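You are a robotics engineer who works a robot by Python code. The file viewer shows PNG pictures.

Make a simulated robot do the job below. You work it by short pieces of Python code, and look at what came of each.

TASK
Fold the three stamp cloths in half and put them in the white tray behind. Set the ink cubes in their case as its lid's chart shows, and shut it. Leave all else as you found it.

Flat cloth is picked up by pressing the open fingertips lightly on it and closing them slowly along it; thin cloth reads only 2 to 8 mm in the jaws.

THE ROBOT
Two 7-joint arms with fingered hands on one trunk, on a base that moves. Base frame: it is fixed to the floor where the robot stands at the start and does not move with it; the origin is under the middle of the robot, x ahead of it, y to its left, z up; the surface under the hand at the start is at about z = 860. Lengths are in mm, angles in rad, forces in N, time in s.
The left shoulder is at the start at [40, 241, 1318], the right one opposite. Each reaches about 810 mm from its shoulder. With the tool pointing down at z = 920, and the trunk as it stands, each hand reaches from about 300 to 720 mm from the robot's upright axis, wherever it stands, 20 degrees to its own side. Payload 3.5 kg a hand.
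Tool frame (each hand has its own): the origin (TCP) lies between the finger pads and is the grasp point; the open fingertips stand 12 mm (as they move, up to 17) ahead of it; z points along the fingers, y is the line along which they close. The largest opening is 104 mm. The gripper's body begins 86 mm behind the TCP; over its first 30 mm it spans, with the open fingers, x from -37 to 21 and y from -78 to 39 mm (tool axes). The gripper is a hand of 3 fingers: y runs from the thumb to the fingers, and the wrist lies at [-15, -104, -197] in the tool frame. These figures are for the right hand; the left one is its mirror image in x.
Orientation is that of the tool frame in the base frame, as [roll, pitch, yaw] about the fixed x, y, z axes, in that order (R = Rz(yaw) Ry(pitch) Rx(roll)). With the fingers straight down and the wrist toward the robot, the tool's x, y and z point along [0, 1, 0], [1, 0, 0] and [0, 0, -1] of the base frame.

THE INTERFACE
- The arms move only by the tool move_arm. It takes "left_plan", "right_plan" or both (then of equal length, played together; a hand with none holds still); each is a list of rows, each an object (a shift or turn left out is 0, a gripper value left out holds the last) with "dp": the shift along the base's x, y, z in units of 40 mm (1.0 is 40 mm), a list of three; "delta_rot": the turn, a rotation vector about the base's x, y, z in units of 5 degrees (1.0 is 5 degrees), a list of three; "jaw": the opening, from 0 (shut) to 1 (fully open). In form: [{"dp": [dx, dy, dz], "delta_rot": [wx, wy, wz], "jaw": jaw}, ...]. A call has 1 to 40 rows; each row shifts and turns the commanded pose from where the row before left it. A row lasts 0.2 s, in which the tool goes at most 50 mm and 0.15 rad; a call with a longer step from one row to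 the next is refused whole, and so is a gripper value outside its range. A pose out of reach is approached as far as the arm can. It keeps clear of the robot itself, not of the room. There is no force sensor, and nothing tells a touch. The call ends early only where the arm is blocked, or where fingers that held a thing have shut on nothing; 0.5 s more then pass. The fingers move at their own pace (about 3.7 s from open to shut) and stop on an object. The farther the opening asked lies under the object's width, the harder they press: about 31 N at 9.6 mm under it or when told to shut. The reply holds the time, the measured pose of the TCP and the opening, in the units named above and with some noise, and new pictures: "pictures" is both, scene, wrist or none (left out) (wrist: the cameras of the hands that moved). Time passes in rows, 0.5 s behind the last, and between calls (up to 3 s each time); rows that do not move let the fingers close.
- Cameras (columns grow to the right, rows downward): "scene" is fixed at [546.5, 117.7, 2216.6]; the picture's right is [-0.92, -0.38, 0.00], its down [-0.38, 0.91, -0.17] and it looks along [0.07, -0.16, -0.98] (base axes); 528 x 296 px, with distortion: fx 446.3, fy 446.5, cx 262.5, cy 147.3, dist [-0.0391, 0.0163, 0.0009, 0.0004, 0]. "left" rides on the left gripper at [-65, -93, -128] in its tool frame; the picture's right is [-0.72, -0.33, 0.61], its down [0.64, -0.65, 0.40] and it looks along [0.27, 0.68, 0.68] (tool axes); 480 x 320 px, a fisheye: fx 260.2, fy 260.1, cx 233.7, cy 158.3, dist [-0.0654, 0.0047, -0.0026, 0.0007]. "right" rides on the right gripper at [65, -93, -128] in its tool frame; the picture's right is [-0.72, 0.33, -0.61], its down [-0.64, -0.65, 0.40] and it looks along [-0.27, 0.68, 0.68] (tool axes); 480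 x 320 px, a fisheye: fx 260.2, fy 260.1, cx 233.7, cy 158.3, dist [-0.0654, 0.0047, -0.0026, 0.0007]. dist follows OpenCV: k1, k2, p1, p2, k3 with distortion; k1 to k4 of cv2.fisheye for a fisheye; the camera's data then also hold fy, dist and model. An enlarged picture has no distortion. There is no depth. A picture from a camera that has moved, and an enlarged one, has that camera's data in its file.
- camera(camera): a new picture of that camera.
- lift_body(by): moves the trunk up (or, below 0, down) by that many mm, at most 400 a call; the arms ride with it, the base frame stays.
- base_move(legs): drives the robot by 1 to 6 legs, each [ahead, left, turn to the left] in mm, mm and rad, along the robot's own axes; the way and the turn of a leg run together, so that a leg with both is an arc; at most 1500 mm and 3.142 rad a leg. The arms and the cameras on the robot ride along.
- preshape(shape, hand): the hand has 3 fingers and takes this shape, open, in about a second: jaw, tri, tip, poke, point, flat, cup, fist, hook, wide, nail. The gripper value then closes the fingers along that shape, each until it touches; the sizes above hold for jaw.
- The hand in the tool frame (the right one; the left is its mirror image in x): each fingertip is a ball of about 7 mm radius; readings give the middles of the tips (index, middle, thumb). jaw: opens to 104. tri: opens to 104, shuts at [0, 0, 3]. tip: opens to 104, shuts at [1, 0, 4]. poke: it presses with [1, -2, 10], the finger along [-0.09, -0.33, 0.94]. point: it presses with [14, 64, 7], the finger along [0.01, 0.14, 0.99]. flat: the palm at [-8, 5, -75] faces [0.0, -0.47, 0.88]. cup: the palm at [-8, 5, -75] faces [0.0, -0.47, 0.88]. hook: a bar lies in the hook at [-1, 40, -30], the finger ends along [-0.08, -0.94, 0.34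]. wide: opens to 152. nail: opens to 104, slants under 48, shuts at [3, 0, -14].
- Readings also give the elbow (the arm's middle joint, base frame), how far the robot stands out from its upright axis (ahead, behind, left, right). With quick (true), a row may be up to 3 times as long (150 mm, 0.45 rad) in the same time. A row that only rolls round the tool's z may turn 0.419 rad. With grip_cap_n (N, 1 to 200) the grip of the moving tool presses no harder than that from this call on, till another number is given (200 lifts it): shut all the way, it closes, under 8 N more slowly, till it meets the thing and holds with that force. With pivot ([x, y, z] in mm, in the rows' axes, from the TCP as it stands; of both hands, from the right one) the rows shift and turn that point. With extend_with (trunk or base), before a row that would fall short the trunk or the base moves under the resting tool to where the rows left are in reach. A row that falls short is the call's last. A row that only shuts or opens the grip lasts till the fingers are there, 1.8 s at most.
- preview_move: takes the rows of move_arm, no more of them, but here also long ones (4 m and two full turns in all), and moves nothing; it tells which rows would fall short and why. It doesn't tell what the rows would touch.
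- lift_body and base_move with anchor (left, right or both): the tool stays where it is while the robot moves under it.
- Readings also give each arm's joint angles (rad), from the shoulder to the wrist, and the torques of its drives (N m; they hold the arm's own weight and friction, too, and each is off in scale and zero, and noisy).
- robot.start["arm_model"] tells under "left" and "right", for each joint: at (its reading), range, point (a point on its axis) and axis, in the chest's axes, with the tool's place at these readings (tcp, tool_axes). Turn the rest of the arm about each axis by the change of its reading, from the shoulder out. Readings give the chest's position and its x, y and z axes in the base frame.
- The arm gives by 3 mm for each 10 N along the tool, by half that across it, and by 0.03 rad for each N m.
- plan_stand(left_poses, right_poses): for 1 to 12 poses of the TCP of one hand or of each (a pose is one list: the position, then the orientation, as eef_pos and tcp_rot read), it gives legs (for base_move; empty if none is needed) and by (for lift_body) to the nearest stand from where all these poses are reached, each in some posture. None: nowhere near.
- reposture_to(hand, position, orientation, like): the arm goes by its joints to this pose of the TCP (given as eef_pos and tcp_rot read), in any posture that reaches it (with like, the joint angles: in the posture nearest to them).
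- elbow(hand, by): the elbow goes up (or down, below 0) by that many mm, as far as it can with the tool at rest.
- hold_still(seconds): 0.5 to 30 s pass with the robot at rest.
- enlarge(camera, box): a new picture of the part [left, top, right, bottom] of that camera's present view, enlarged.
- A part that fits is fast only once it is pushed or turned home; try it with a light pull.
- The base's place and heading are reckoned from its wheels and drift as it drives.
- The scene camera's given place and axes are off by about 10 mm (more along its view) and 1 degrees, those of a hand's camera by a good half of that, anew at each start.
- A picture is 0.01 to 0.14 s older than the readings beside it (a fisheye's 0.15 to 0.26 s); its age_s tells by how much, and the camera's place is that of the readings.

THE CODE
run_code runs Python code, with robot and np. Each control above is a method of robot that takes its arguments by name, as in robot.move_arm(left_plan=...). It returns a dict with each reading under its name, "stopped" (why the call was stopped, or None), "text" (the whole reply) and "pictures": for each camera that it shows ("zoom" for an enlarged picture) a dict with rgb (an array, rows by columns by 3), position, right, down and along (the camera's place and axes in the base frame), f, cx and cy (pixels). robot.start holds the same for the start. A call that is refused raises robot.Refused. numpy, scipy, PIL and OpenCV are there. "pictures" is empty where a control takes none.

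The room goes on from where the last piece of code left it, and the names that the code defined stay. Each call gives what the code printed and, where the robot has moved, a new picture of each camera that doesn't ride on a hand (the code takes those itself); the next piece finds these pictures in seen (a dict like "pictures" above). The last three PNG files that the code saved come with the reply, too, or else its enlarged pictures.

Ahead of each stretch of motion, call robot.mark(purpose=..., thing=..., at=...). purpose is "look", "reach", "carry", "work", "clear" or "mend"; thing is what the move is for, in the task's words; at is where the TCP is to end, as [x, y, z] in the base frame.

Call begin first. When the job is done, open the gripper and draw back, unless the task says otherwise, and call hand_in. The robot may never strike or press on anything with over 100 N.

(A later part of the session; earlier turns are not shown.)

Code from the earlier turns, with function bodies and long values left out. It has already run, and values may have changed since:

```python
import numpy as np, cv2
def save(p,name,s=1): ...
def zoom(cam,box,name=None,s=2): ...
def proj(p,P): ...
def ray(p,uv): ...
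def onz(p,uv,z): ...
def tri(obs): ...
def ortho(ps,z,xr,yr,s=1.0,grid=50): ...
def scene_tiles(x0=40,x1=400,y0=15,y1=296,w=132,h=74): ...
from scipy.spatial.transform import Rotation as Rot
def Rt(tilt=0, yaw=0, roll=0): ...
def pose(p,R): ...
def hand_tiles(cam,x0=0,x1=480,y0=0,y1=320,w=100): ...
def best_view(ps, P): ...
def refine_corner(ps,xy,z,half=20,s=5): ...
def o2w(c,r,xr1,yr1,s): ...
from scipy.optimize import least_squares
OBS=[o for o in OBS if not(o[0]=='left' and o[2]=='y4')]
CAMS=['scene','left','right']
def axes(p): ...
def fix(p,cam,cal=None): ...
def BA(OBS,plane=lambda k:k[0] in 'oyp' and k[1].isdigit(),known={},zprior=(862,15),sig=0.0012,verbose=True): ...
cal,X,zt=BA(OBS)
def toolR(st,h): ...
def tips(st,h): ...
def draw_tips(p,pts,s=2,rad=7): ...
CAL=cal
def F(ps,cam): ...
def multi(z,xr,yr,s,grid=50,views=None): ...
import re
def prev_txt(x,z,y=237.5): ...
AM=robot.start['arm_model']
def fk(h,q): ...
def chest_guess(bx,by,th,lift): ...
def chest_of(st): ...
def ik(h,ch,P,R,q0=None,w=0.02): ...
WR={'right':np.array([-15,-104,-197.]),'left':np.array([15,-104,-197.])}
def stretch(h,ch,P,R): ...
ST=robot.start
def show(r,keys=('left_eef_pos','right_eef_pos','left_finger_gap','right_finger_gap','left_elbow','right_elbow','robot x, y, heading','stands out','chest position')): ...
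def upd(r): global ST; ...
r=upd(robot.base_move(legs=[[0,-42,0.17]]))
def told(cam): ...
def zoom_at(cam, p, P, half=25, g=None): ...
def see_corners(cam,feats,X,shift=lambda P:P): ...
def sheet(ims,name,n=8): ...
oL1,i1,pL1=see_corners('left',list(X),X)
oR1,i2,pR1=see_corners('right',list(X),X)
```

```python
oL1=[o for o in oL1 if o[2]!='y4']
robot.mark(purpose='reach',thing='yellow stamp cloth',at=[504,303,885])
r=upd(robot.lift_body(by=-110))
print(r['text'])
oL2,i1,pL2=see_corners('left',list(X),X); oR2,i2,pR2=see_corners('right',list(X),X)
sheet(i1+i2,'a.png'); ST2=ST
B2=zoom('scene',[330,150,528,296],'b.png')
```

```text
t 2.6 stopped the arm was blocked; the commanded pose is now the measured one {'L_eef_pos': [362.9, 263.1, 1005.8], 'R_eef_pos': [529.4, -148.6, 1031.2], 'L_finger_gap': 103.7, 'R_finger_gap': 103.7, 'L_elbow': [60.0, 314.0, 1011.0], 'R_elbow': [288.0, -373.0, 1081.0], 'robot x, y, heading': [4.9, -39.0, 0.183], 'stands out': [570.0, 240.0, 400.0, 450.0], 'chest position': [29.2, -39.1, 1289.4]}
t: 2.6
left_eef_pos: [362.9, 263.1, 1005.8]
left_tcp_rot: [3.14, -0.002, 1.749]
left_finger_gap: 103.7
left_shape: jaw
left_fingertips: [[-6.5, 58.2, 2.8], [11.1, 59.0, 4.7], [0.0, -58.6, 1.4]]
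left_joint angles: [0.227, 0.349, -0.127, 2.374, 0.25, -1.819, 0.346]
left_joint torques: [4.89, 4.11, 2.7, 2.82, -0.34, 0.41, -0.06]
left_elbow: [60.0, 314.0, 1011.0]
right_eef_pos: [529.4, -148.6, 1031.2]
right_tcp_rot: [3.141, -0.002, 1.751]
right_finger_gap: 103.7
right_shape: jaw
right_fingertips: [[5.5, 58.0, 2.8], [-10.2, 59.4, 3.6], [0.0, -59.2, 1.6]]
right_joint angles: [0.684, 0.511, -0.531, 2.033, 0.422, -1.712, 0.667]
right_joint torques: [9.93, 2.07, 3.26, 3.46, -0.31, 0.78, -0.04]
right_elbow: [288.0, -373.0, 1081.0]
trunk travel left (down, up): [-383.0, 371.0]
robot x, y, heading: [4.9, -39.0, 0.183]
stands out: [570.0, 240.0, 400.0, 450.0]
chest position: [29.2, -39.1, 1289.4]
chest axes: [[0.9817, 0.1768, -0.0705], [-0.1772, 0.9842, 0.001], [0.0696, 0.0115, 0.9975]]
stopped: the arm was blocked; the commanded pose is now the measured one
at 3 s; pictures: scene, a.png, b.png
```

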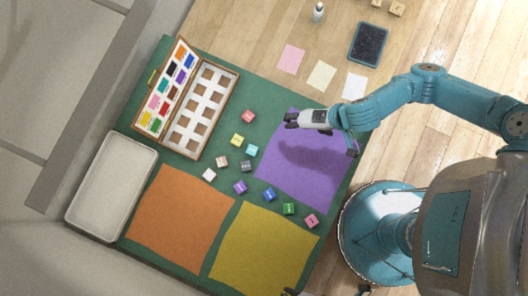

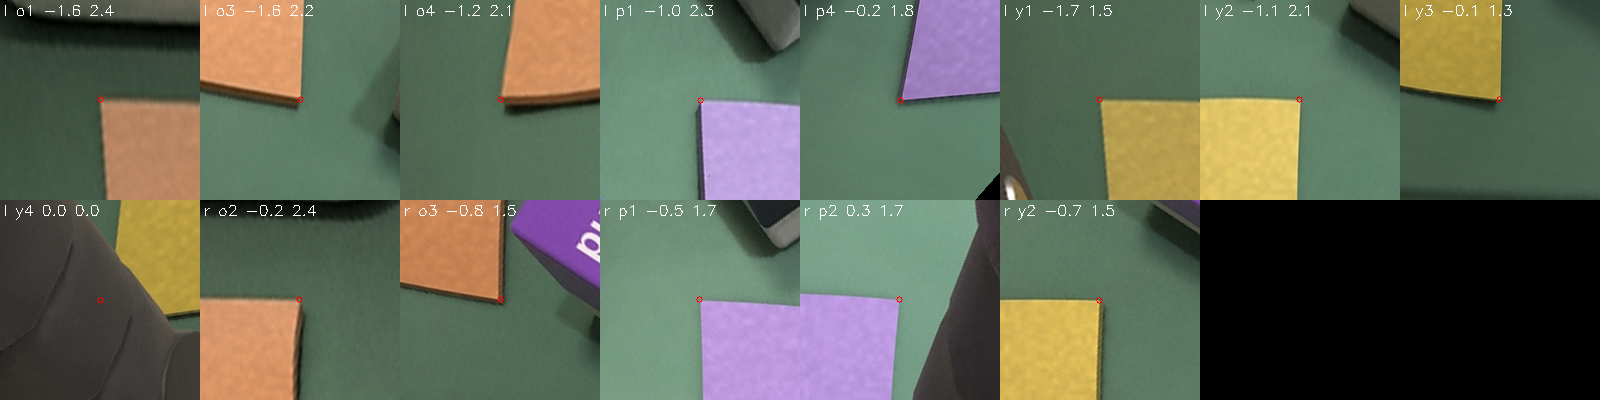

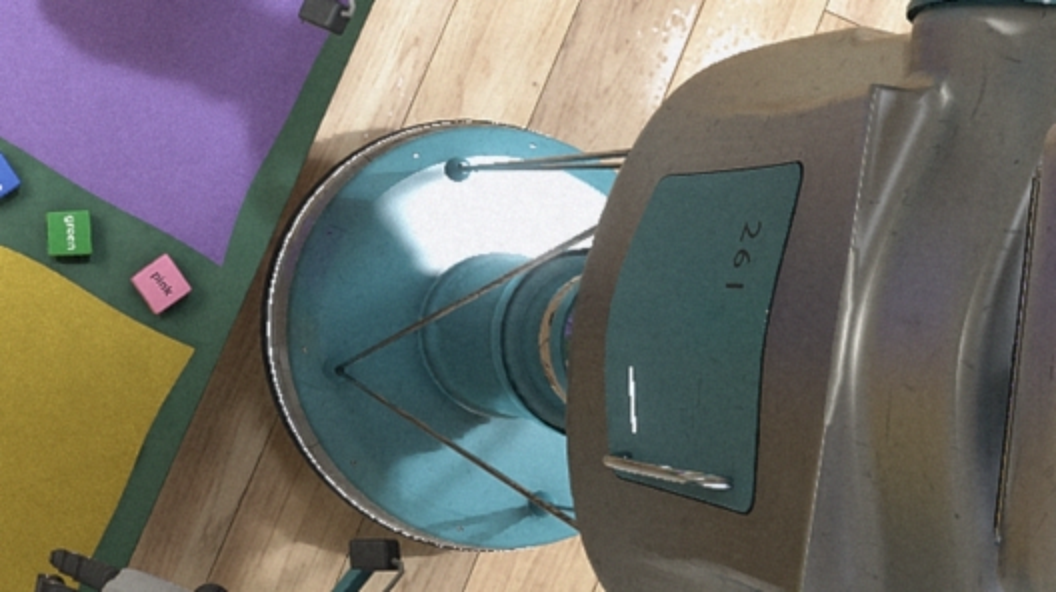

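```python
save(pL2,'l.png',2)
z=zoom('left',[0,0,240,320],'a.png',1.6)
z=zoom('left',[100,220,480,320],'b.png',2)
for h in ('left','right'):
    ch=chest_of(ST); p,R,pts=fk(h,ST[h+'_joint angles']); print(h,(ch[1]@p+ch[0]).round(1),(pts@ch[1].T+ch[0]).round())
print(robot.preview_move(left_plan=[{'dp':[0,0,-2]}],right_plan=[{'dp':[0,0,-2]}])['text'])
```

```text
left [ 362.7  263.  1005.7] [[  18.  135. 1288.]
 [   6.  201. 1288.]
 [  14.  234. 1204.]
 [  60.  312. 1012.]
 [ 138.  301. 1062.]
 [ 257.  259. 1203.]
 [ 290.  265. 1159.]]
right [ 529.4 -148.2 1031.2] [[  80. -206. 1288.]
 [  91. -272. 1288.]
 [ 144. -308. 1223.]
 [ 288. -374. 1081.]
 [ 350. -314. 1118.]
 [ 429. -182. 1228.]
 [ 462. -176. 1184.]]
every row is in reach
left fingertips at the last pose, as now bent (base frame): [[421.0, 270.0, 921.0], [419.0, 286.0, 920.0], [304.0, 255.0, 922.0]]
right fingertips at the last pose, as now bent (base frame): [[585.0, -131.0, 948.0], [589.0, -147.0, 947.0], [471.0, -158.0, 949.0]]
at 3 s; pictures: scene, l.png, a.png, b.png
```

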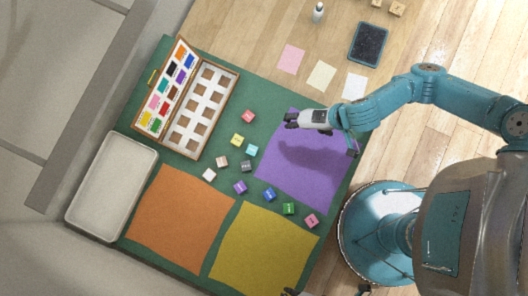

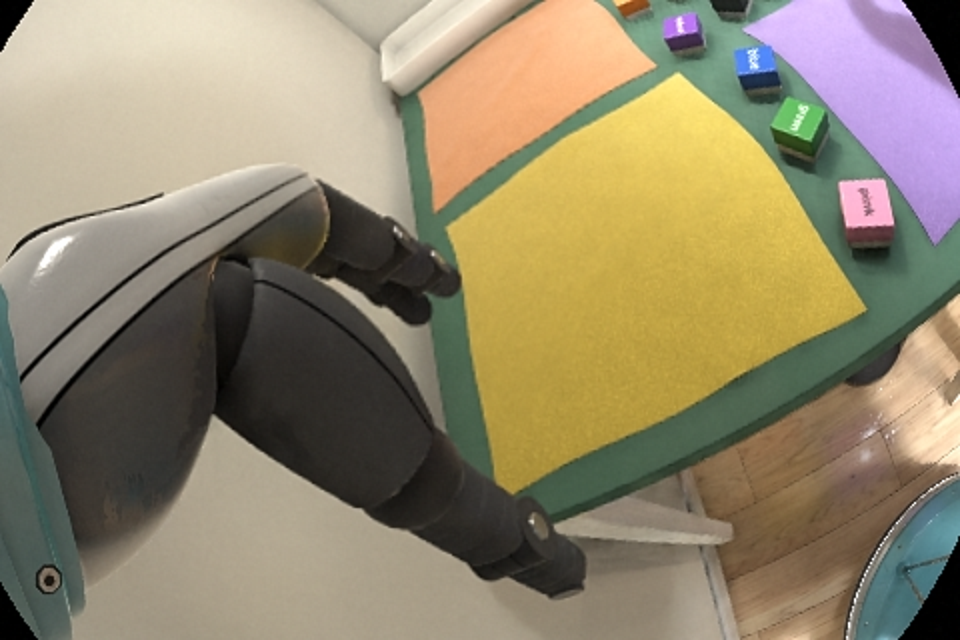

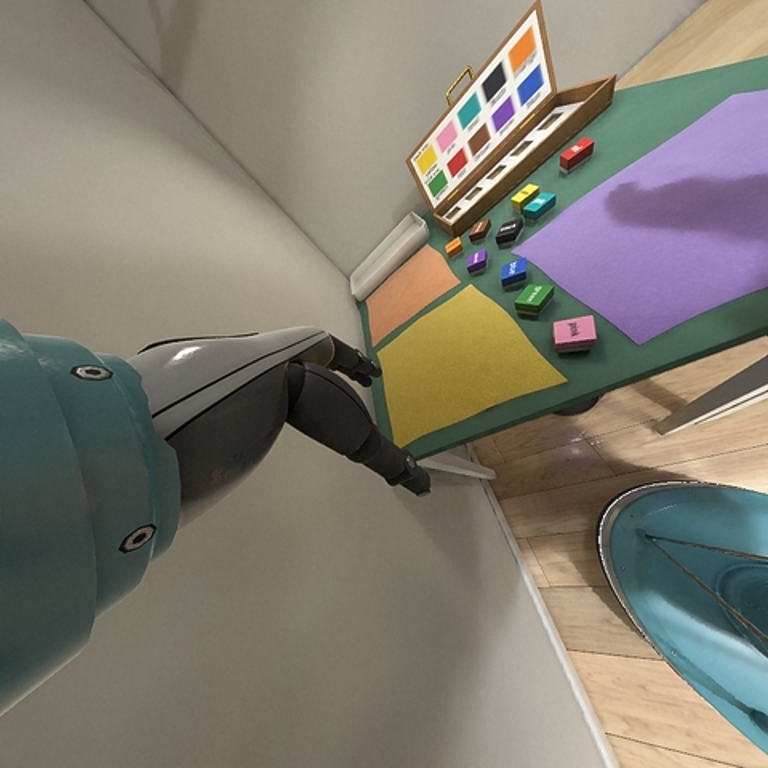

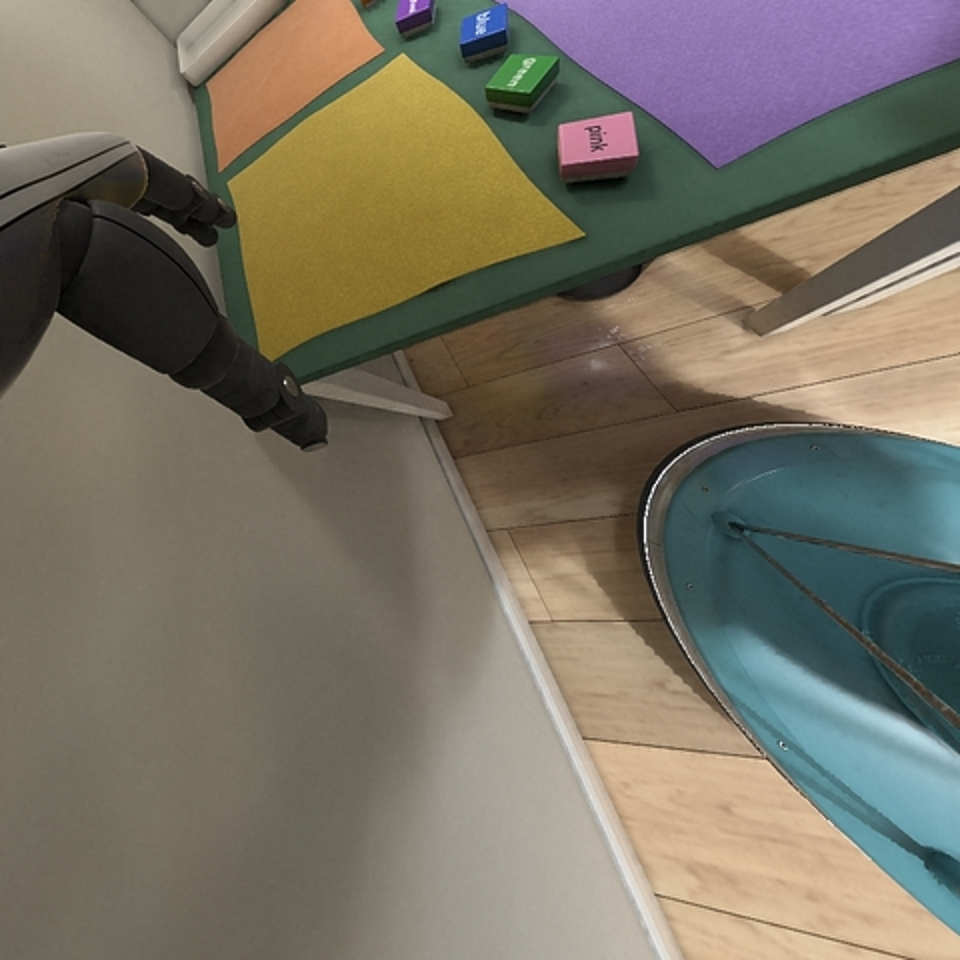

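```python
print([onz(fix(z,'left'),np.array(uv)/2,0).round() for uv in [(560,295),(600,300),(640,270),(452,418),(440,420),(760,335),(678,958),(490,530)]])
def planeview(ps,O,U,V,nu,nv):
    a,b=np.meshgrid(np.arange(nu),np.arange(nv)); P=np.array(O)+a[...,None]*np.array(U)+b[...,None]*np.array(V)
    out=np.zeros((nv,nu,3),np.uint8)
    for p in ps:
        uv=proj(p,P).astype(np.float32); h,w=p['rgb'].shape[:2]
        im=cv2.remap(p['rgb'],uv[...,0],uv[...,1],cv2.INTER_CUBIC)
        ok=(uv[...,0]>=1)&(uv[...,0]<w-2)&(uv[...,1]>=1)&(uv[...,1]<h-2)&(((P-p['position'])@p['along'])>0)
        out[ok]=im[ok]
    return out
zs=[zoom('left',b) for b in ([0,0,480,320],[0,200,160,320],[160,200,320,320],[320,200,480,320])]
im=planeview(F(zs,'left'),[-400,429,1400],[2,-0.084,0],[0,0,-2],750,720)
cv2.circle(im,(230,195),30,(255,0,0),1); save(im,'a.png',1.3)
zr=zoom('right',[0,100,200,320],'b.png',2)
for i in range(3):
    r=robot.camera(camera='scene'); print(r.get('left_joint torques'),list(r.keys()))
```

```text
[array([553., -32.,  -0.]), array([510., -87.,  -0.]), array([ 539., -187.,    0.]), array([373., 346.,   0.]), array([376., 376.,   0.]), array([ 355., -236.,    0.]), array([-322.,  427.,    0.]), array([150., 390.,   0.])]
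None ['stopped', 'text', 'taken', 'pictures']
None ['stopped', 'text', 'taken', 'pictures']
None ['stopped', 'text', 'taken', 'pictures']
at 3 s; pictures: a.png, b.png
```

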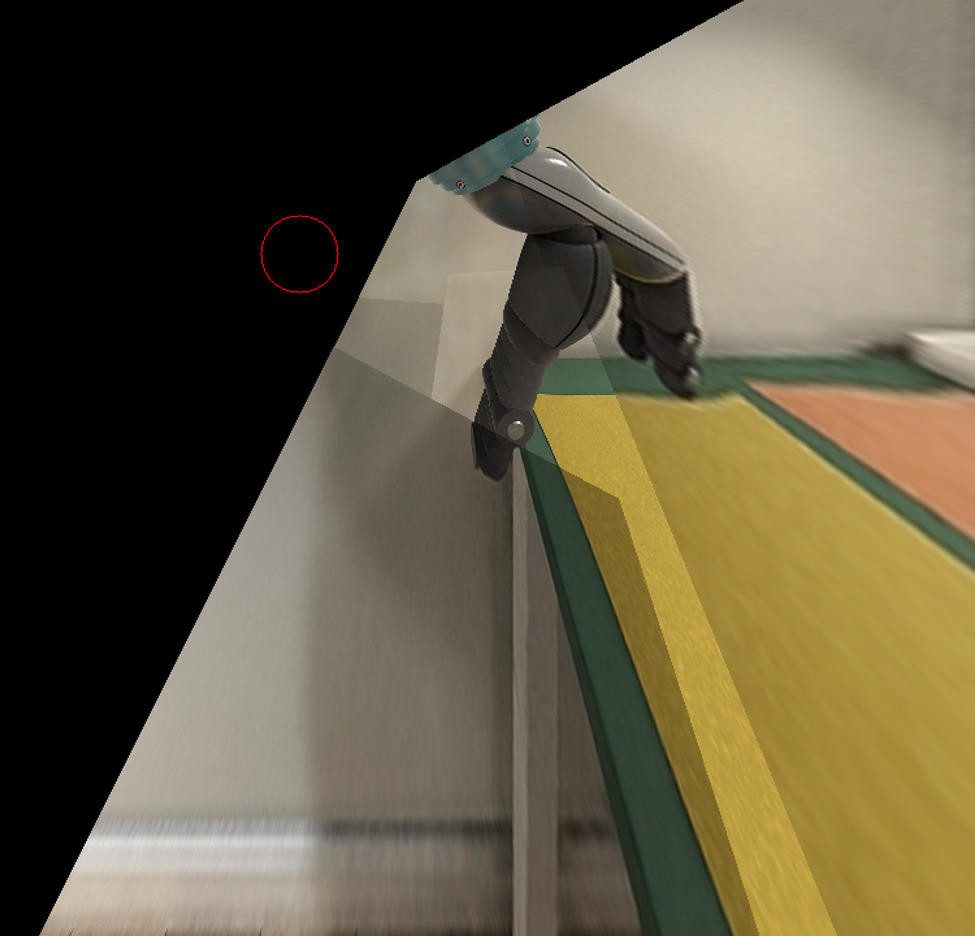

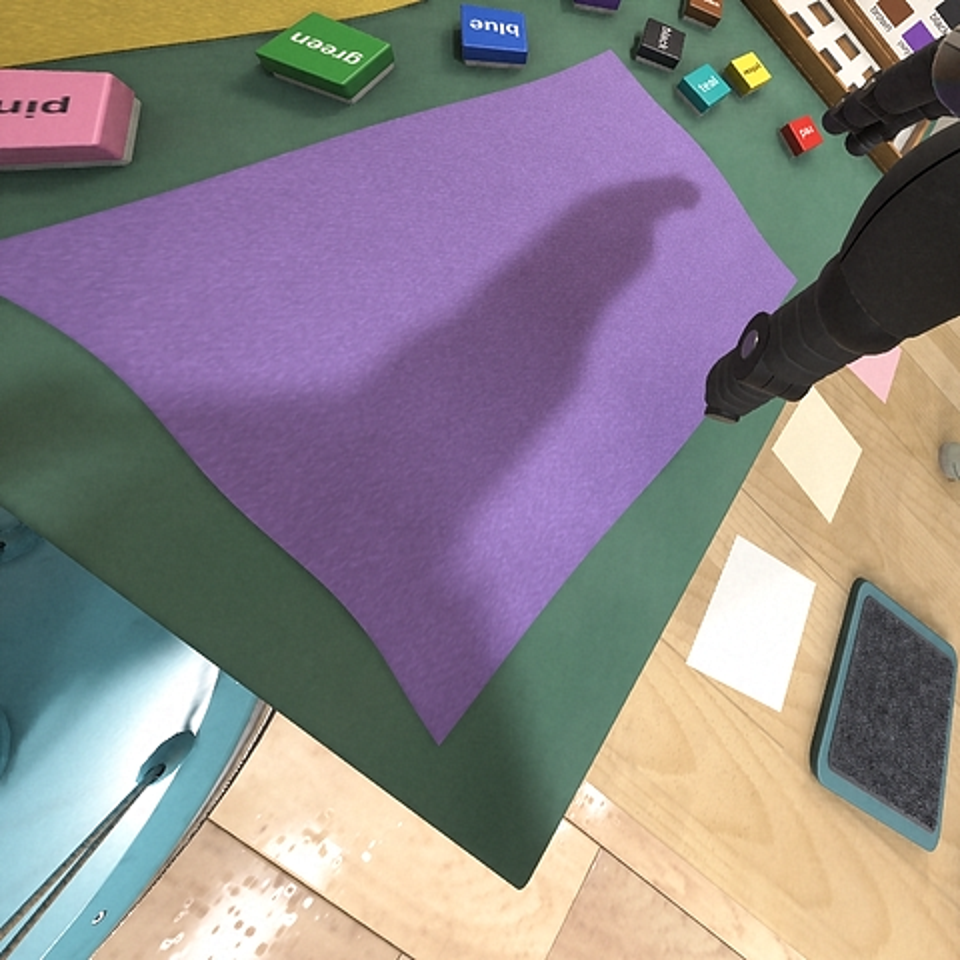

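```python
robot.mark(purpose='mend',thing='left elbow, off the wall',at=[363,263,1006])
r=upd(robot.elbow(hand='left',by=-12))
print(r['text'])
```

```text
t 3.4 stopped stopped (left hand): the arm was blocked; the commanded pose is now the measured one {'L_eef_pos': [363.3, 265.5, 1005.5], 'R_eef_pos': [528.8, -148.9, 1030.8], 'L_finger_gap': 103.7, 'R_finger_gap': 103.7, 'L_elbow': [59.0, 312.0, 1011.0], 'R_elbow': [288.0, -373.0, 1081.0], 'robot x, y, heading': [4.8, -39.1, 0.183], 'stands out': [570.0, 240.0, 400.0, 450.0], 'chest position': [28.6, -39.6, 1289.2]}
t: 3.4
left_eef_pos: [363.3, 265.5, 1005.5]
left_tcp_rot: [3.136, -0.01, 1.749]
left_finger_gap: 103.7
left_shape: jaw
left_fingertips: [[-6.5, 58.2, 2.8], [11.1, 59.0, 4.7], [0.0, -58.6, 1.4]]
left_joint angles: [0.227, 0.346, -0.122, 2.37, 0.241, -1.815, 0.332]
left_joint torques: [6.03, 0.79, 2.23, 3.55, -0.28, 0.35, 0.02]
left_elbow: [59.0, 312.0, 1011.0]
right_eef_pos: [528.8, -148.9, 1030.8]
right_tcp_rot: [3.141, -0.002, 1.751]
right_finger_gap: 103.7
right_shape: jaw
right_fingertips: [[5.5, 58.0, 2.8], [-10.2, 59.4, 3.6], [0.0, -59.2, 1.6]]
right_joint angles: [0.682, 0.511, -0.531, 2.033, 0.422, -1.712, 0.668]
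right_joint torques: [10.85, 1.58, 3.15, 3.5, -0.32, 0.54, -0.03]
right_elbow: [288.0, -373.0, 1081.0]
trunk travel left (down, up): [-383.0, 371.0]
robot x, y, heading: [4.8, -39.1, 0.183]
stands out: [570.0, 240.0, 400.0, 450.0]
chest position: [28.6, -39.6, 1289.2]
chest axes: [[0.9817, 0.177, -0.0701], [-0.1774, 0.9841, 0.0013], [0.0692, 0.0111, 0.9975]]
stopped (left hand): the arm was blocked; the commanded pose is now the measured one
at 3 s; pictures: scene
```

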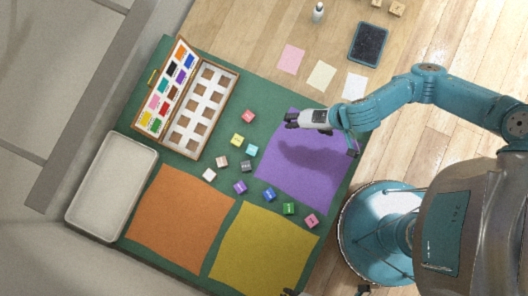

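```python
z=zoom('scene',[200,240,528,296],'a.png',2.5); print(z['f'],z['cx'],z['cy'])
q=fix(z,'scene')
print([proj(q,P).round()*2.5 for P in ([60,312,950],[60,312,1011],[60,408,950],[257,259,1203])])
```

```text
710.0 99.8 52.9
[array([810., 970.]), array([ 840., 1000.]), array([ 760. , 1112.5]), array([642.5, 867.5])]
at 3 s; pictures: a.png
```

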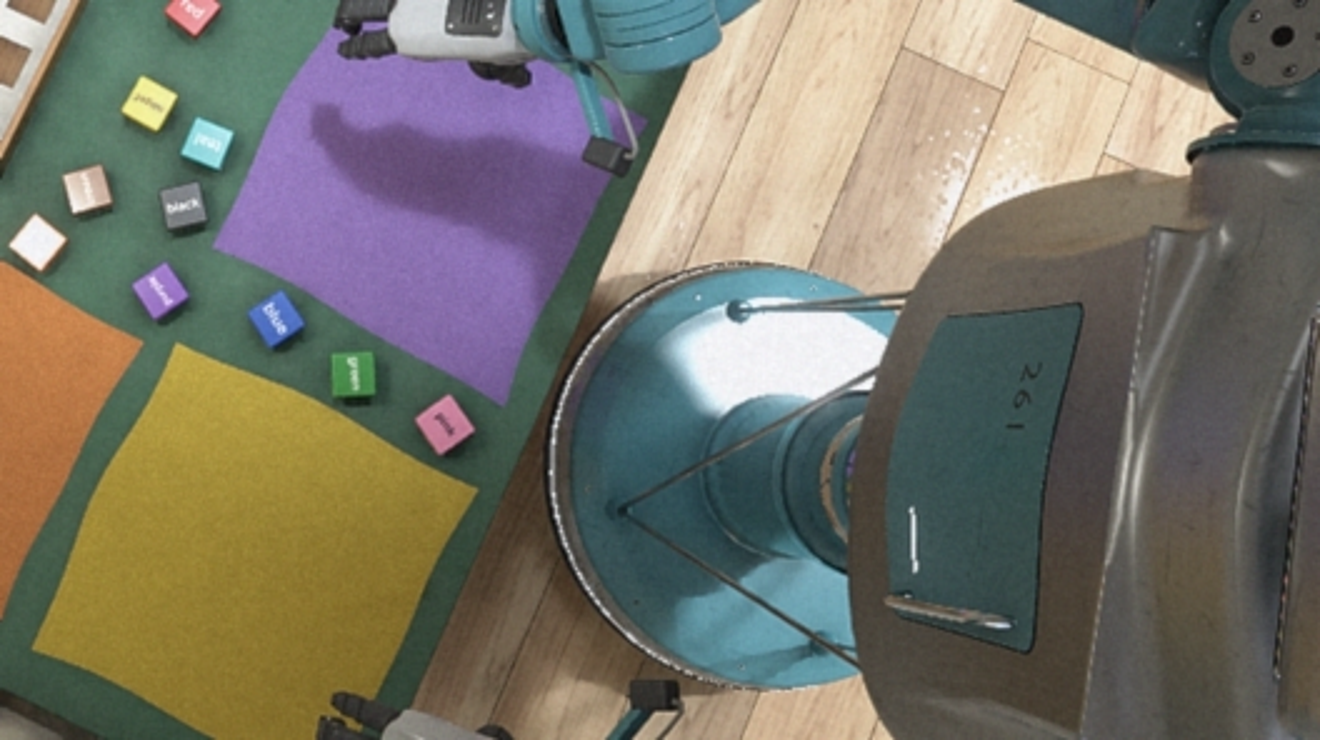

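```python
def jac(h,q):
    p,R,pts=fk(h,q); J=np.zeros((6,7)); m=AM[h]; Rr_=np.eye(3)
    for i in range(7):
        a0=np.array(m['axis'][i]); a0=a0/np.linalg.norm(a0); a=Rr_@a0
        J[:3,i]=np.cross(a,p-pts[i]); J[3:,i]=a
        Rr_=Rr_@Rot.from_rotvec(a0*(q[i]-m['at'][i])).as_matrix()
    return J,p,R,pts
def sim_path(h,ch,q,poses):
    q=np.array(q,float); out=[]
    for P,R in poses:
        Pc=ch[1].T@(np.array(P)-ch[0]); Rc=ch[1].T@R
        for it in range(15):
            J,p,r,pts=jac(h,q); e=np.r_[(Pc-p)/200,Rot.from_matrix(Rc@r.T).as_rotvec()]; J=J.copy(); J[:3]/=200
            q=q+J.T@np.linalg.solve(J@J.T+1e-3*np.eye(6),e)
        out.append((q.copy(),pts@ch[1].T+ch[0],np.linalg.norm(e[:3])*200))
    return out
def lerp_pose(P0,R0_,P1,R1,s):
    return np.array(P0)+(np.array(P1)-np.array(P0))*s, Rot.from_rotvec(s*Rot.from_matrix(R1@R0_.T).as_rotvec()).as_matrix()@R0_
def cur(h,st=None):
    st=st or ST; return np.array(st[h+'_eef_pos']),toolR(st,h)
for h,P,R in (('left',[504,300,925],Rt(0,10)),('right',[493,127,925],Rt(0,15))):
    for q,pts,e in sim_path(h,chest_of(ST),ST[h+'_joint angles'],[lerp_pose(*cur(h),P,R,s) for s in (0,.05,.1,.25,.5,.75,1)]):
        print(h,q.round(2),'elbow',pts[3].round(),'wrist',pts[5].round())
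```

```text
left [ 0.23  0.35 -0.12  2.37  0.24 -1.81  0.33] elbow [  59.  311. 1011.] wrist [ 257.  260. 1202.]
left [ 0.23  0.34 -0.13  2.34  0.24 -1.79  0.33] elbow [  62.  311. 1012.] wrist [ 264.  262. 1198.]
left [ 0.24  0.34 -0.13  2.31  0.24 -1.77  0.32] elbow [  64.  311. 1012.] wrist [ 271.  263. 1194.]
left [ 0.27  0.33 -0.14  2.21  0.23 -1.7   0.3 ] elbow [  73.  310. 1014.] wrist [ 292.  269. 1182.]
left [ 0.33  0.32 -0.16  2.03  0.23 -1.59  0.28] elbow [  90.  308. 1018.] wrist [ 328.  278. 1162.]
left [ 0.4   0.3  -0.18  1.85  0.22 -1.48  0.25] elbow [ 110.  305. 1024.] wrist [ 363.  287. 1142.]
left [ 0.49  0.27 -0.2   1.64  0.22 -1.36  0.21] elbow [ 133.  301. 1032.] wrist [ 399.  297. 1122.]
right [ 0.68  0.51 -0.53  2.03  0.42 -1.71  0.67] elbow [ 288. -374. 1081.] wrist [ 429. -183. 1228.]
right [ 0.69  0.48 -0.56  2.02  0.39 -1.71  0.68] elbow [ 289. -365. 1078.] wrist [ 427. -169. 1223.]
right [ 0.69  0.45 -0.59  2.    0.36 -1.71  0.69] elbow [ 290. -355. 1075.] wrist [ 425. -156. 1217.]
right [ 0.71  0.36 -0.68  1.94  0.28 -1.69  0.73] elbow [ 293. -326. 1068.] wrist [ 420. -116. 1202.]
right [ 0.73  0.2  -0.8   1.79  0.16 -1.64  0.79] elbow [ 294. -276. 1062.] wrist [ 412.  -49. 1175.]
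right [ 0.75  0.03 -0.9   1.58  0.07 -1.55  0.85] elbow [ 290. -223. 1065.] wrist [ 404.   18. 1149.]
right [ 0.79 -0.16 -0.97  1.29  0.01 -1.42  0.91] elbow [ 282. -166. 1078.] wrist [ 396.   85. 1122.]
at 3 s; pictures: none, as the robot has not moved
```

```python
robot.mark(purpose='mend',thing='left elbow, off what blocked it',at=[363,265,1040])
r=upd(robot.lift_body(by=35))
print(r['text'])
oL3,i1,pL3=see_corners('left',[k for k in X if k!='y4'],X); oR3,i2,pR3=see_corners('right',[k for k in X if k!='y4'],X)
sheet(i1+i2,'a.png'); ST3=ST
```

```text
t 4.5 stopped None {'L_eef_pos': [363.8, 266.4, 1039.4], 'R_eef_pos': [528.9, -148.1, 1066.2], 'L_finger_gap': 103.7, 'R_finger_gap': 103.7, 'L_elbow': [57.0, 319.0, 1050.0], 'R_elbow': [275.0, -350.0, 1101.0], 'robot x, y, heading': [4.9, -39.0, 0.183], 'stands out': [570.0, 240.0, 410.0, 420.0], 'chest position': [22.6, -39.1, 1324.4]}
t: 4.5
left_eef_pos: [363.8, 266.4, 1039.4]
left_tcp_rot: [3.138, -0.009, 1.749]
left_finger_gap: 103.7
left_shape: jaw
left_fingertips: [[-6.5, 58.2, 2.8], [11.1, 59.0, 4.7], [0.0, -58.6, 1.4]]
left_joint angles: [0.229, 0.372, -0.145, 2.344, 0.257, -1.798, 0.361]
left_joint torques: [7.45, 2.64, 2.73, 3.42, -0.19, 0.32, -0.04]
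left_elbow: [57.0, 319.0, 1050.0]
right_eef_pos: [528.9, -148.1, 1066.2]
right_tcp_rot: [3.141, 0.0, 1.751]
right_finger_gap: 103.7
right_shape: jaw
right_fingertips: [[5.5, 58.0, 2.8], [-10.2, 59.4, 3.6], [0.0, -59.2, 1.6]]
right_joint angles: [0.623, 0.414, -0.433, 2.005, 0.344, -1.744, 0.553]
right_joint torques: [10.71, 0.98, 2.54, 3.73, -0.32, 0.75, -0.04]
right_elbow: [275.0, -350.0, 1101.0]
trunk travel left (down, up): [-418.0, 336.0]
robot x, y, heading: [4.9, -39.0, 0.183]
stands out: [570.0, 240.0, 410.0, 420.0]
chest position: [22.6, -39.1, 1324.4]
chest axes: [[0.9828, 0.177, -0.0525], [-0.1773, 0.9842, 0.0001], [0.0517, 0.0092, 0.9986]]
at 4 s; pictures: scene, a.png
```

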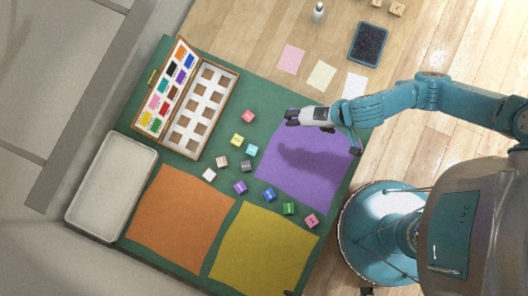

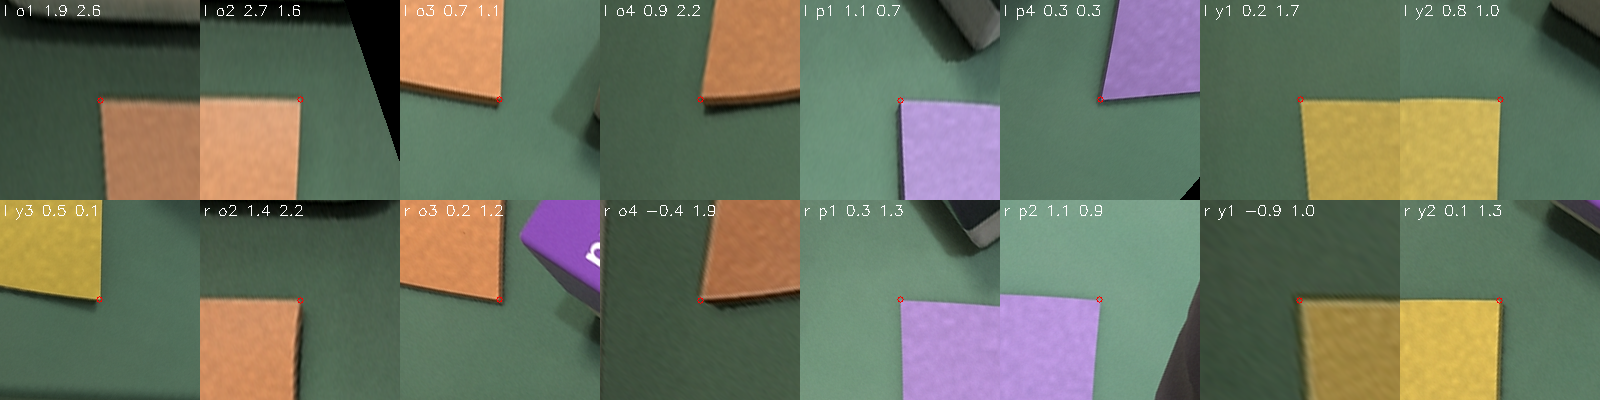

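```python
OB=[dict(cam=o[0],p=o[1],k=o[2],d=o[3],st=0) for o in OBS]
def addobs(os_,st,skip=()):
    for o in os_:
        if o[2] not in skip: OB.append(dict(cam=o[0],p=o[1],k=o[2],d=o[3],st=st))
for os_ in (oL1,oR1,oL2,oR2,oL3,oR3): addobs(os_,1,('y4',))
STD={0:np.zeros(3),1:np.zeros(3)}; PIV=np.array([600.,0,0])
def stR(s): return Rot.from_euler('z',s[2]).as_matrix()
def o2W(P,s): return (np.asarray(P,float)-PIV)@stR(s).T+PIV+np.array([s[0],s[1],0])
def W2o(P,s): return (np.asarray(P,float)-PIV-np.array([s[0],s[1],0]))@stR(s)+PIV
def grp(k):
    if k[0] in 'oyp' and k[1].isdigit(): return 'cloth'
    if k.startswith('c_'): return 'cube'
    if k.startswith('h_'): return 'hole'
    if k.startswith('r_'): return 'rim'
    return None
PZ={'cloth':875.7}; XW=dict(X); ZPRI={'cloth':(862,15)}
def BA2(sig=0.0015,verbose=True,extra=None):
    global CAL,XW
    feats=sorted({o['k'] for o in OB}); fi={f:i for i,f in enumerate(feats)}
    sts=sorted({o['st'] for o in OB}-{0}); gs=sorted({grp(f) for f in feats}-{None})
    x0=np.r_[np.concatenate([CAL[c] for c in CAMS]),np.ravel([STD.get(s,np.zeros(3)) for s in sts]),[PZ[g] for g in gs],np.ravel([XW[f] for f in feats])]
    n1=18+3*len(sts); n2=n1+len(gs)
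    A=np.array([(lambda u:u[0]@u[2])(np.linalg.svd(axes(o['p']))) for o in OB]); dc=np.einsum('nji,nj->ni',A,np.array([o['d'] for o in OB]))
    pos=np.array([o['p']['position'] for o in OB]); ci=np.array([CAMS.index(o['cam']) for o in OB]); ki=np.array([fi[o['k']] for o in OB])
    si=np.array([0 if (o['st']==0 or o['cam']=='scene') else 1+sts.index(o['st']) for o in OB]); wt=np.array([o.get('w',1.) for o in OB])
    gi=np.array([gs.index(grp(f)) if grp(f) else -1 for f in feats])
    def res(x,parts=False):
        c=x[:18].reshape(3,6); S=np.vstack([np.zeros(3),x[18:n1].reshape(-1,3)]); Xf=x[n2:].reshape(-1,3)
        RM=Rot.from_rotvec(c[:,3:]).as_matrix()[ci]; RS=Rot.from_rotvec(np.c_[np.zeros((len(S),2)),S[:,2]]).as_matrix()[si]
        p=pos+np.einsum('nij,nj->ni',A,c[ci,:3]); d=np.einsum('nij,nj->ni',RS@A@RM,dc)
        p=np.einsum('nij,nj->ni',RS,p-PIV)+PIV+np.c_[S[si,:2],np.zeros(len(si))]
        v=Xf[ki]-p; cr=np.cross(v,d); s=np.where(ci==0,0.5,np.hypot(0.5,sig*np.linalg.norm(v,axis=1)))/wt
        r=[(cr/s[:,None]).ravel(),(Xf[gi>=0,2]-x[n1:n2][gi[gi>=0]])/0.4,c[0,:3]/[8,8,15],c[0,3:]/0.012,(c[1:,:3]/4).ravel(),(c[1:,3:]/0.008).ravel(),(S[1:]/[15,15,0.02]).ravel(),(Xf-x0[n2:].reshape(-1,3)).ravel()/200]
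        r.append([(x[n1+gs.index(g)]-m)/s_ for g,(m,s_) in ZPRI.items() if g in gs])
        if extra: r.append(extra(c,dict(zip(feats,Xf)),dict(zip(gs,x[n1:n2]))))
        return np.linalg.norm(cr,axis=1) if parts else np.concatenate(r)
    s=least_squares(res,x0,x_scale='jac',loss='soft_l1',f_scale=2.0); x=s.x; e=res(x,True); sd=np.sqrt(np.diag(np.linalg.pinv(s.jac.T@s.jac)))
    CAL={c:x[6*i:6*i+6] for i,c in enumerate(CAMS)}
    for i,t in enumerate(sts): STD[t]=x[18+3*i:21+3*i]
    for i,g in enumerate(gs): PZ[g]=x[n1+i]
    XW.update(zip(feats,x[n2:].reshape(-1,3)))
    if verbose:
        print('cost',round(s.cost,1),'n',len(OB),{g:(round(x[n1+i],1),round(sd[n1+i],1)) for i,g in enumerate(gs)})
        for i,c in enumerate(CAMS): print(c,CAL[c][:3].round(1),np.degrees(CAL[c][3:]).round(2),'sd',sd[6*i:6*i+3].round(1),np.degrees(sd[6*i+3:6*i+6]).round(2))
        for t in sts: print('stand',t,STD[t][:2].round(1),round(np.degrees(STD[t][2]),2))
        print('errs mean %.2f'%e.mean(),[(o['cam'],o['k'],o['st'],round(float(v),1)) for o,v in zip(OB,e) if v>1.5])
BA2()
def smooth(s): return s*s*(3-2*s)
def rows_from(P0,R0_,poses):
    rows=[];P=np.array(P0,float);R=R0_
    for q in poses:
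        row={'dp':[float(v) for v in (np.array(q[0])-P)/40],'delta_rot':[float(v) for v in np.degrees(Rot.from_matrix(q[1]@R.T).as_rotvec())/5]}
        if len(q)>2 and q[2] is not None: row['jaw']=float(np.clip(q[2]/104,0,1))
        rows.append(row);P=np.array(q[0],float);R=q[1]
    return rows
for yl,yr in ((0,0),(2,5),(0,8)):
    r=robot.preview_move(left_plan=rows_from(*cur('left'),[([504,309,925],Rt(0,yl)),([504,309,885],Rt(0,yl))]),right_plan=rows_from(*cur('right'),[([493,124,925],Rt(0,yr)),([493,124,885],Rt(0,yr))]))
    print(yl,yr,r['text'])
```

```text
cost 13.6 n 73 {'cloth': (np.float64(870.7), np.float64(4.4))}
scene [ 1.4  3.5 -2.8] [-0.84 -0.06  0.05] sd [6.6 7.2 9. ] [0.33 0.3  0.3 ]
left [-3.6  5.  -2.6] [-0.1  -0.12 -0.02] sd [3.3 3.8 3.5] [0.21 0.17 0.22]
right [4.1 2.1 8.7] [-0.27  0.03  0.3 ] sd [3.5 3.2 3.8] [0.22 0.19 0.21]
stand 1 [-0.2 -0.9] -0.16
errs mean 0.34 []
0 0 every row is in reach
left fingertips at the last pose, as now bent (base frame): [[562.0, 303.0, 883.0], [563.0, 320.0, 882.0], [445.0, 309.0, 884.0]]
right fingertips at the last pose, as now bent (base frame): [[551.0, 130.0, 882.0], [552.0, 113.0, 881.0], [434.0, 124.0, 883.0]]
2 5 every row is in reach
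left fingertips at the last pose, as now bent (base frame): [[562.0, 305.0, 883.0], [562.0, 322.0, 882.0], [445.0, 307.0, 884.0]]
right fingertips at the last pose, as now bent (base frame): [[550.0, 135.0, 882.0], [553.0, 118.0, 881.0], [434.0, 119.0, 883.0]]
0 8 every row is in reach
left fingertips at the last pose, as now bent (base frame): [[562.0, 303.0, 883.0], [563.0, 320.0, 882.0], [445.0, 309.0, 884.0]]
right fingertips at the last pose, as now bent (base frame): [[550.0, 138.0, 882.0], [553.0, 122.0, 881.0], [435.0, 116.0, 883.0]]
at 4 s; pictures: scene
```

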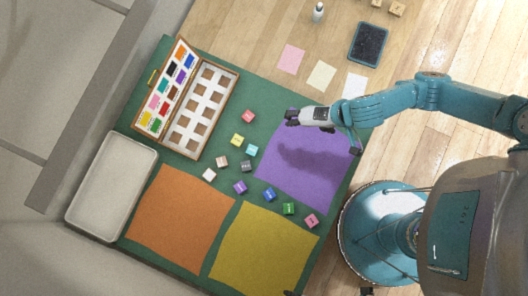

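```python
CMD={}; JAW={'left':104.,'right':104.}; LOG=[]
def sync(h=None):
    for k in ([h] if h else ['left','right']): CMD[k]=cur(k)
sync()
def seg(h,P,R,n,jaw=None,ease=True,start=None,arc=0):
    P0,R0_=start or CMD[h]; out=[]
    for i in range(1,n+1):
        s=smooth(i/n) if ease else i/n
        p,r=lerp_pose(P0,R0_,P,R,s); p=p+np.array([0,0,arc*4*s*(1-s)])
        out.append((p,r,jaw))
    return out
def go(left=None,right=None,quiet=False,**kw):
    global ST
    a={}
    for h,pl in (('left',left),('right',right)):
        if pl: a[h+'_plan']=rows_from(*CMD[h],pl)
    r=robot.move_arm(**a,**kw); ST=r; LOG.append(r)
    for h,pl in (('left',left),('right',right)):
        if pl: CMD[h]=(np.array(pl[-1][0],float),pl[-1][1])
    if r['stopped'] or 'short' in r['text']:
        print('!!',r['text']); sync()
    if not quiet:
        for h,pl in (('left',left),('right',right)):
            if pl: print(h,'pos',r[h+'_eef_pos'],'err',(np.array(r[h+'_eef_pos'])-CMD[h][0]).round(1),np.degrees(Rot.from_matrix(toolR(r,h)@CMD[h][1].T).as_rotvec()).round(1),'gap',r[h+'_finger_gap'],'elbow',r[h+'_elbow'],'tq',r[h+'_joint torques'])
        print('t',r['t'],'out',r['stands out'],'chest',r['chest position'])
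    return r
robot.mark(purpose='reach',thing='yellow stamp cloth',at=[504,305,880])
r=go(seg('left',[495,296,950],Rt(0,5),10,36),seg('right',[490,112,950],Rt(0,6),14,36)[:0] or None,quiet=True) if False else None
pl=seg('left',[497,297,945],Rt(0,5),14,36); pr=seg('right',[491,114,945],Rt(0,6),14,36)
r=go(pl,pr)
print(r['left_joint angles'],r['right_joint angles'],r['left_fingertips'],r['right_fingertips'])
oL4,i1,pL4=see_corners('left',[k for k in XW if k!='y4'],XW); oR4,i2,pR4=see_corners('right',[k for k in XW if k!='y4'],XW)
sheet(i1+i2,'a.png'); ST4=ST
save(np.hstack([pL4['rgb'],pR4['rgb']]),'b.png',2)
```

```text
left pos [496.2, 297.5, 945.8] err [-0.8  0.5  0.8] [ 0.  -0.1  0.3] gap 34.3 elbow [121.0, 310.0, 1068.0] tq [10.4, 2.74, 2.75, 4.42, -0.15, 0.42, -0.01]
right pos [491.2, 114.7, 945.4] err [0.2 0.7 0.4] [ 0.1  0.1 -0.2] gap 35.1 elbow [294.0, -174.0, 1128.0] tq [12.43, -4.91, 2.31, 4.16, -0.46, 0.31, -0.1]
t 7.8 out [610.0, 240.0, 390.0, 300.0] chest [22.4, -39.1, 1324.3]
[0.454, 0.309, -0.225, 1.616, 0.297, -1.297, 0.155] [0.864, -0.112, -1.133, 1.239, 0.087, -1.454, 1.182] [[-6.2, 24.4, 4.3], [10.9, 24.8, 4.0], [-0.6, -25.5, 2.9]] [[6.5, 23.7, 4.1], [-11.1, 25.0, 4.8], [-0.1, -25.8, 3.3]]
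at 8 s; pictures: scene, a.png, b.png
```

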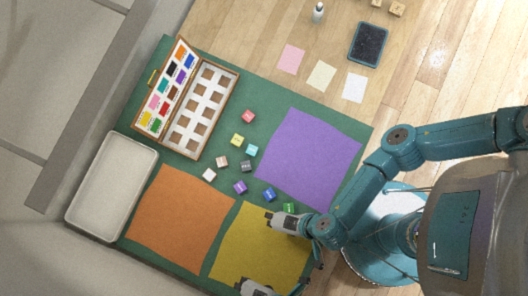

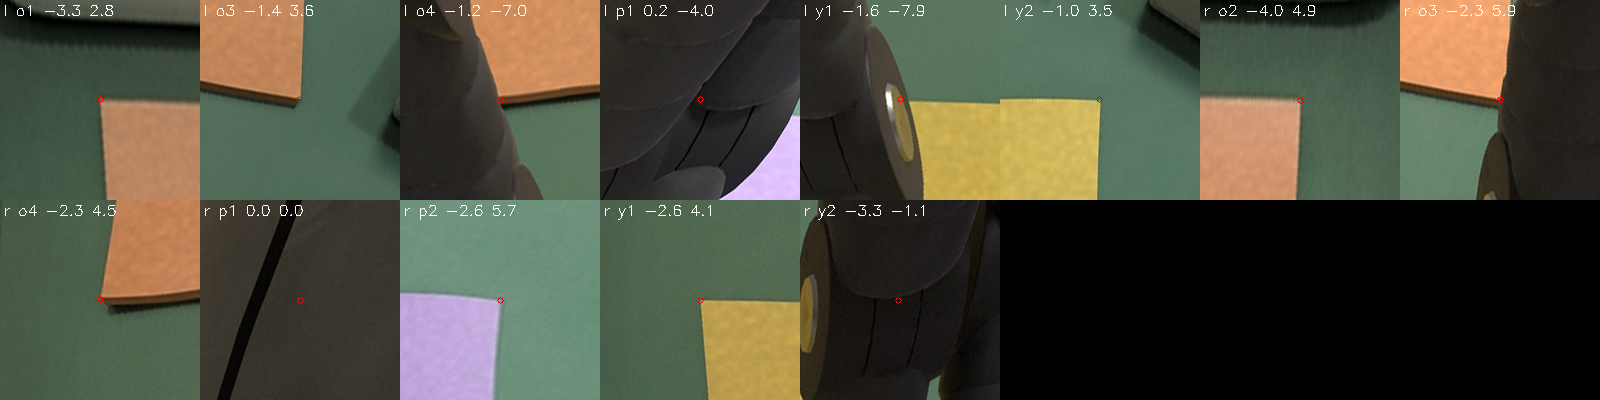

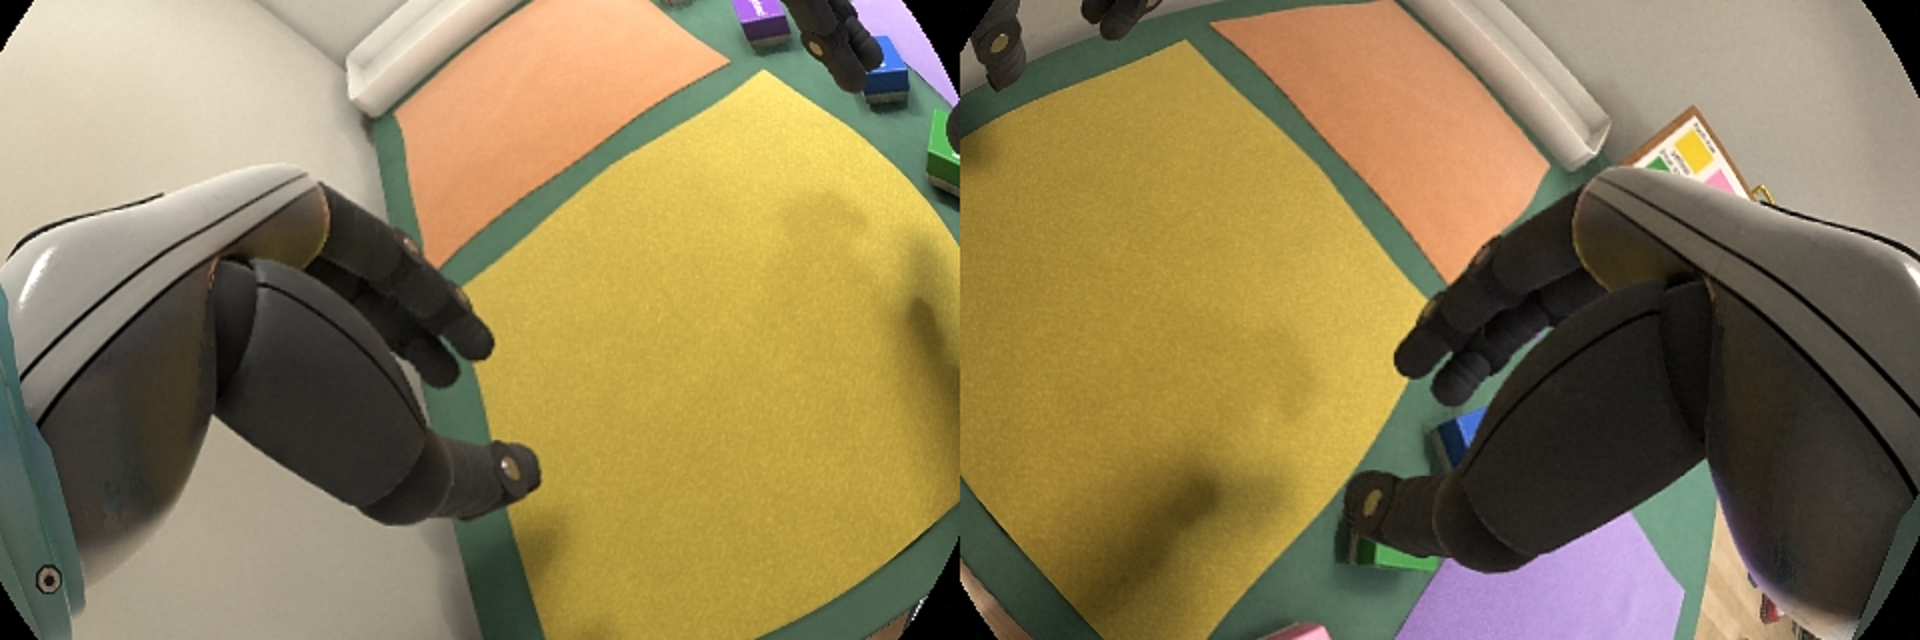

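```python
addobs([o for o in oL4 if o[2] in ('o1','o3','y2')],1); addobs([o for o in oR4 if o[2] in ('o2','o4','p2','y1')],1)
BA2()
def facing(q,P,half,n=320):
    # view of the picture on a plane through P that faces the camera
    d=P-q['position']; d=d/np.linalg.norm(d); a=q['right']-d*(q['right']@d); a/=np.linalg.norm(a); b=np.cross(d,a); s=2*half/n
    O=P-half*a-half*b; im=planeview([q],O,a*s,b*s,n,n)
    return im,(lambda u,v:O+a*s*u+b*s*v),s
TIPV=[]; ims=[]
for cam,p in (('left',pL4),('right',pR4)):
    for h in ('left','right'):
        tp=tips(ST,h)
        for j in (0,1,2):
            z=zoom_at(cam,p,tp[j],20)
            if z is None: continue
            q=fix(z,cam); im,f_,s=facing(q,tp[j],16)
            im=(255*(im/255.)**0.6).astype(np.uint8)
            cv2.circle(im,(160,160),int(7/s),(255,0,0),1); cv2.putText(im,'%d %s cam, %s %d'%(len(TIPV),cam,h,j),(3,15),0,0.5,(255,255,255),1)
            ims.append(im); TIPV.append((cam,h,j,z,q,f_,tp[j],p))
sheet(ims,'a.png',5)
```

```text
cost 18.0 n 80 {'cloth': (np.float64(866.2), np.float64(3.5))}
scene [  0.1   0.7 -12.5] [-0.94 -0.24 -0.21] sd [6.5 6.7 4.5] [0.3  0.28 0.15]
left [-5.1  5.8 -0.9] [-0.34 -0.24 -0.16] sd [3.2 3.4 3.3] [0.12 0.13 0.13]
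right [ 4.9  1.  12.6] [-0.04 -0.11  0.14] sd [3.4 3.  3.5] [0.14 0.11 0.1 ]
stand 1 [-0.2 -1.1] -0.16
errs mean 0.35 []
at 8 s; pictures: a.png
```

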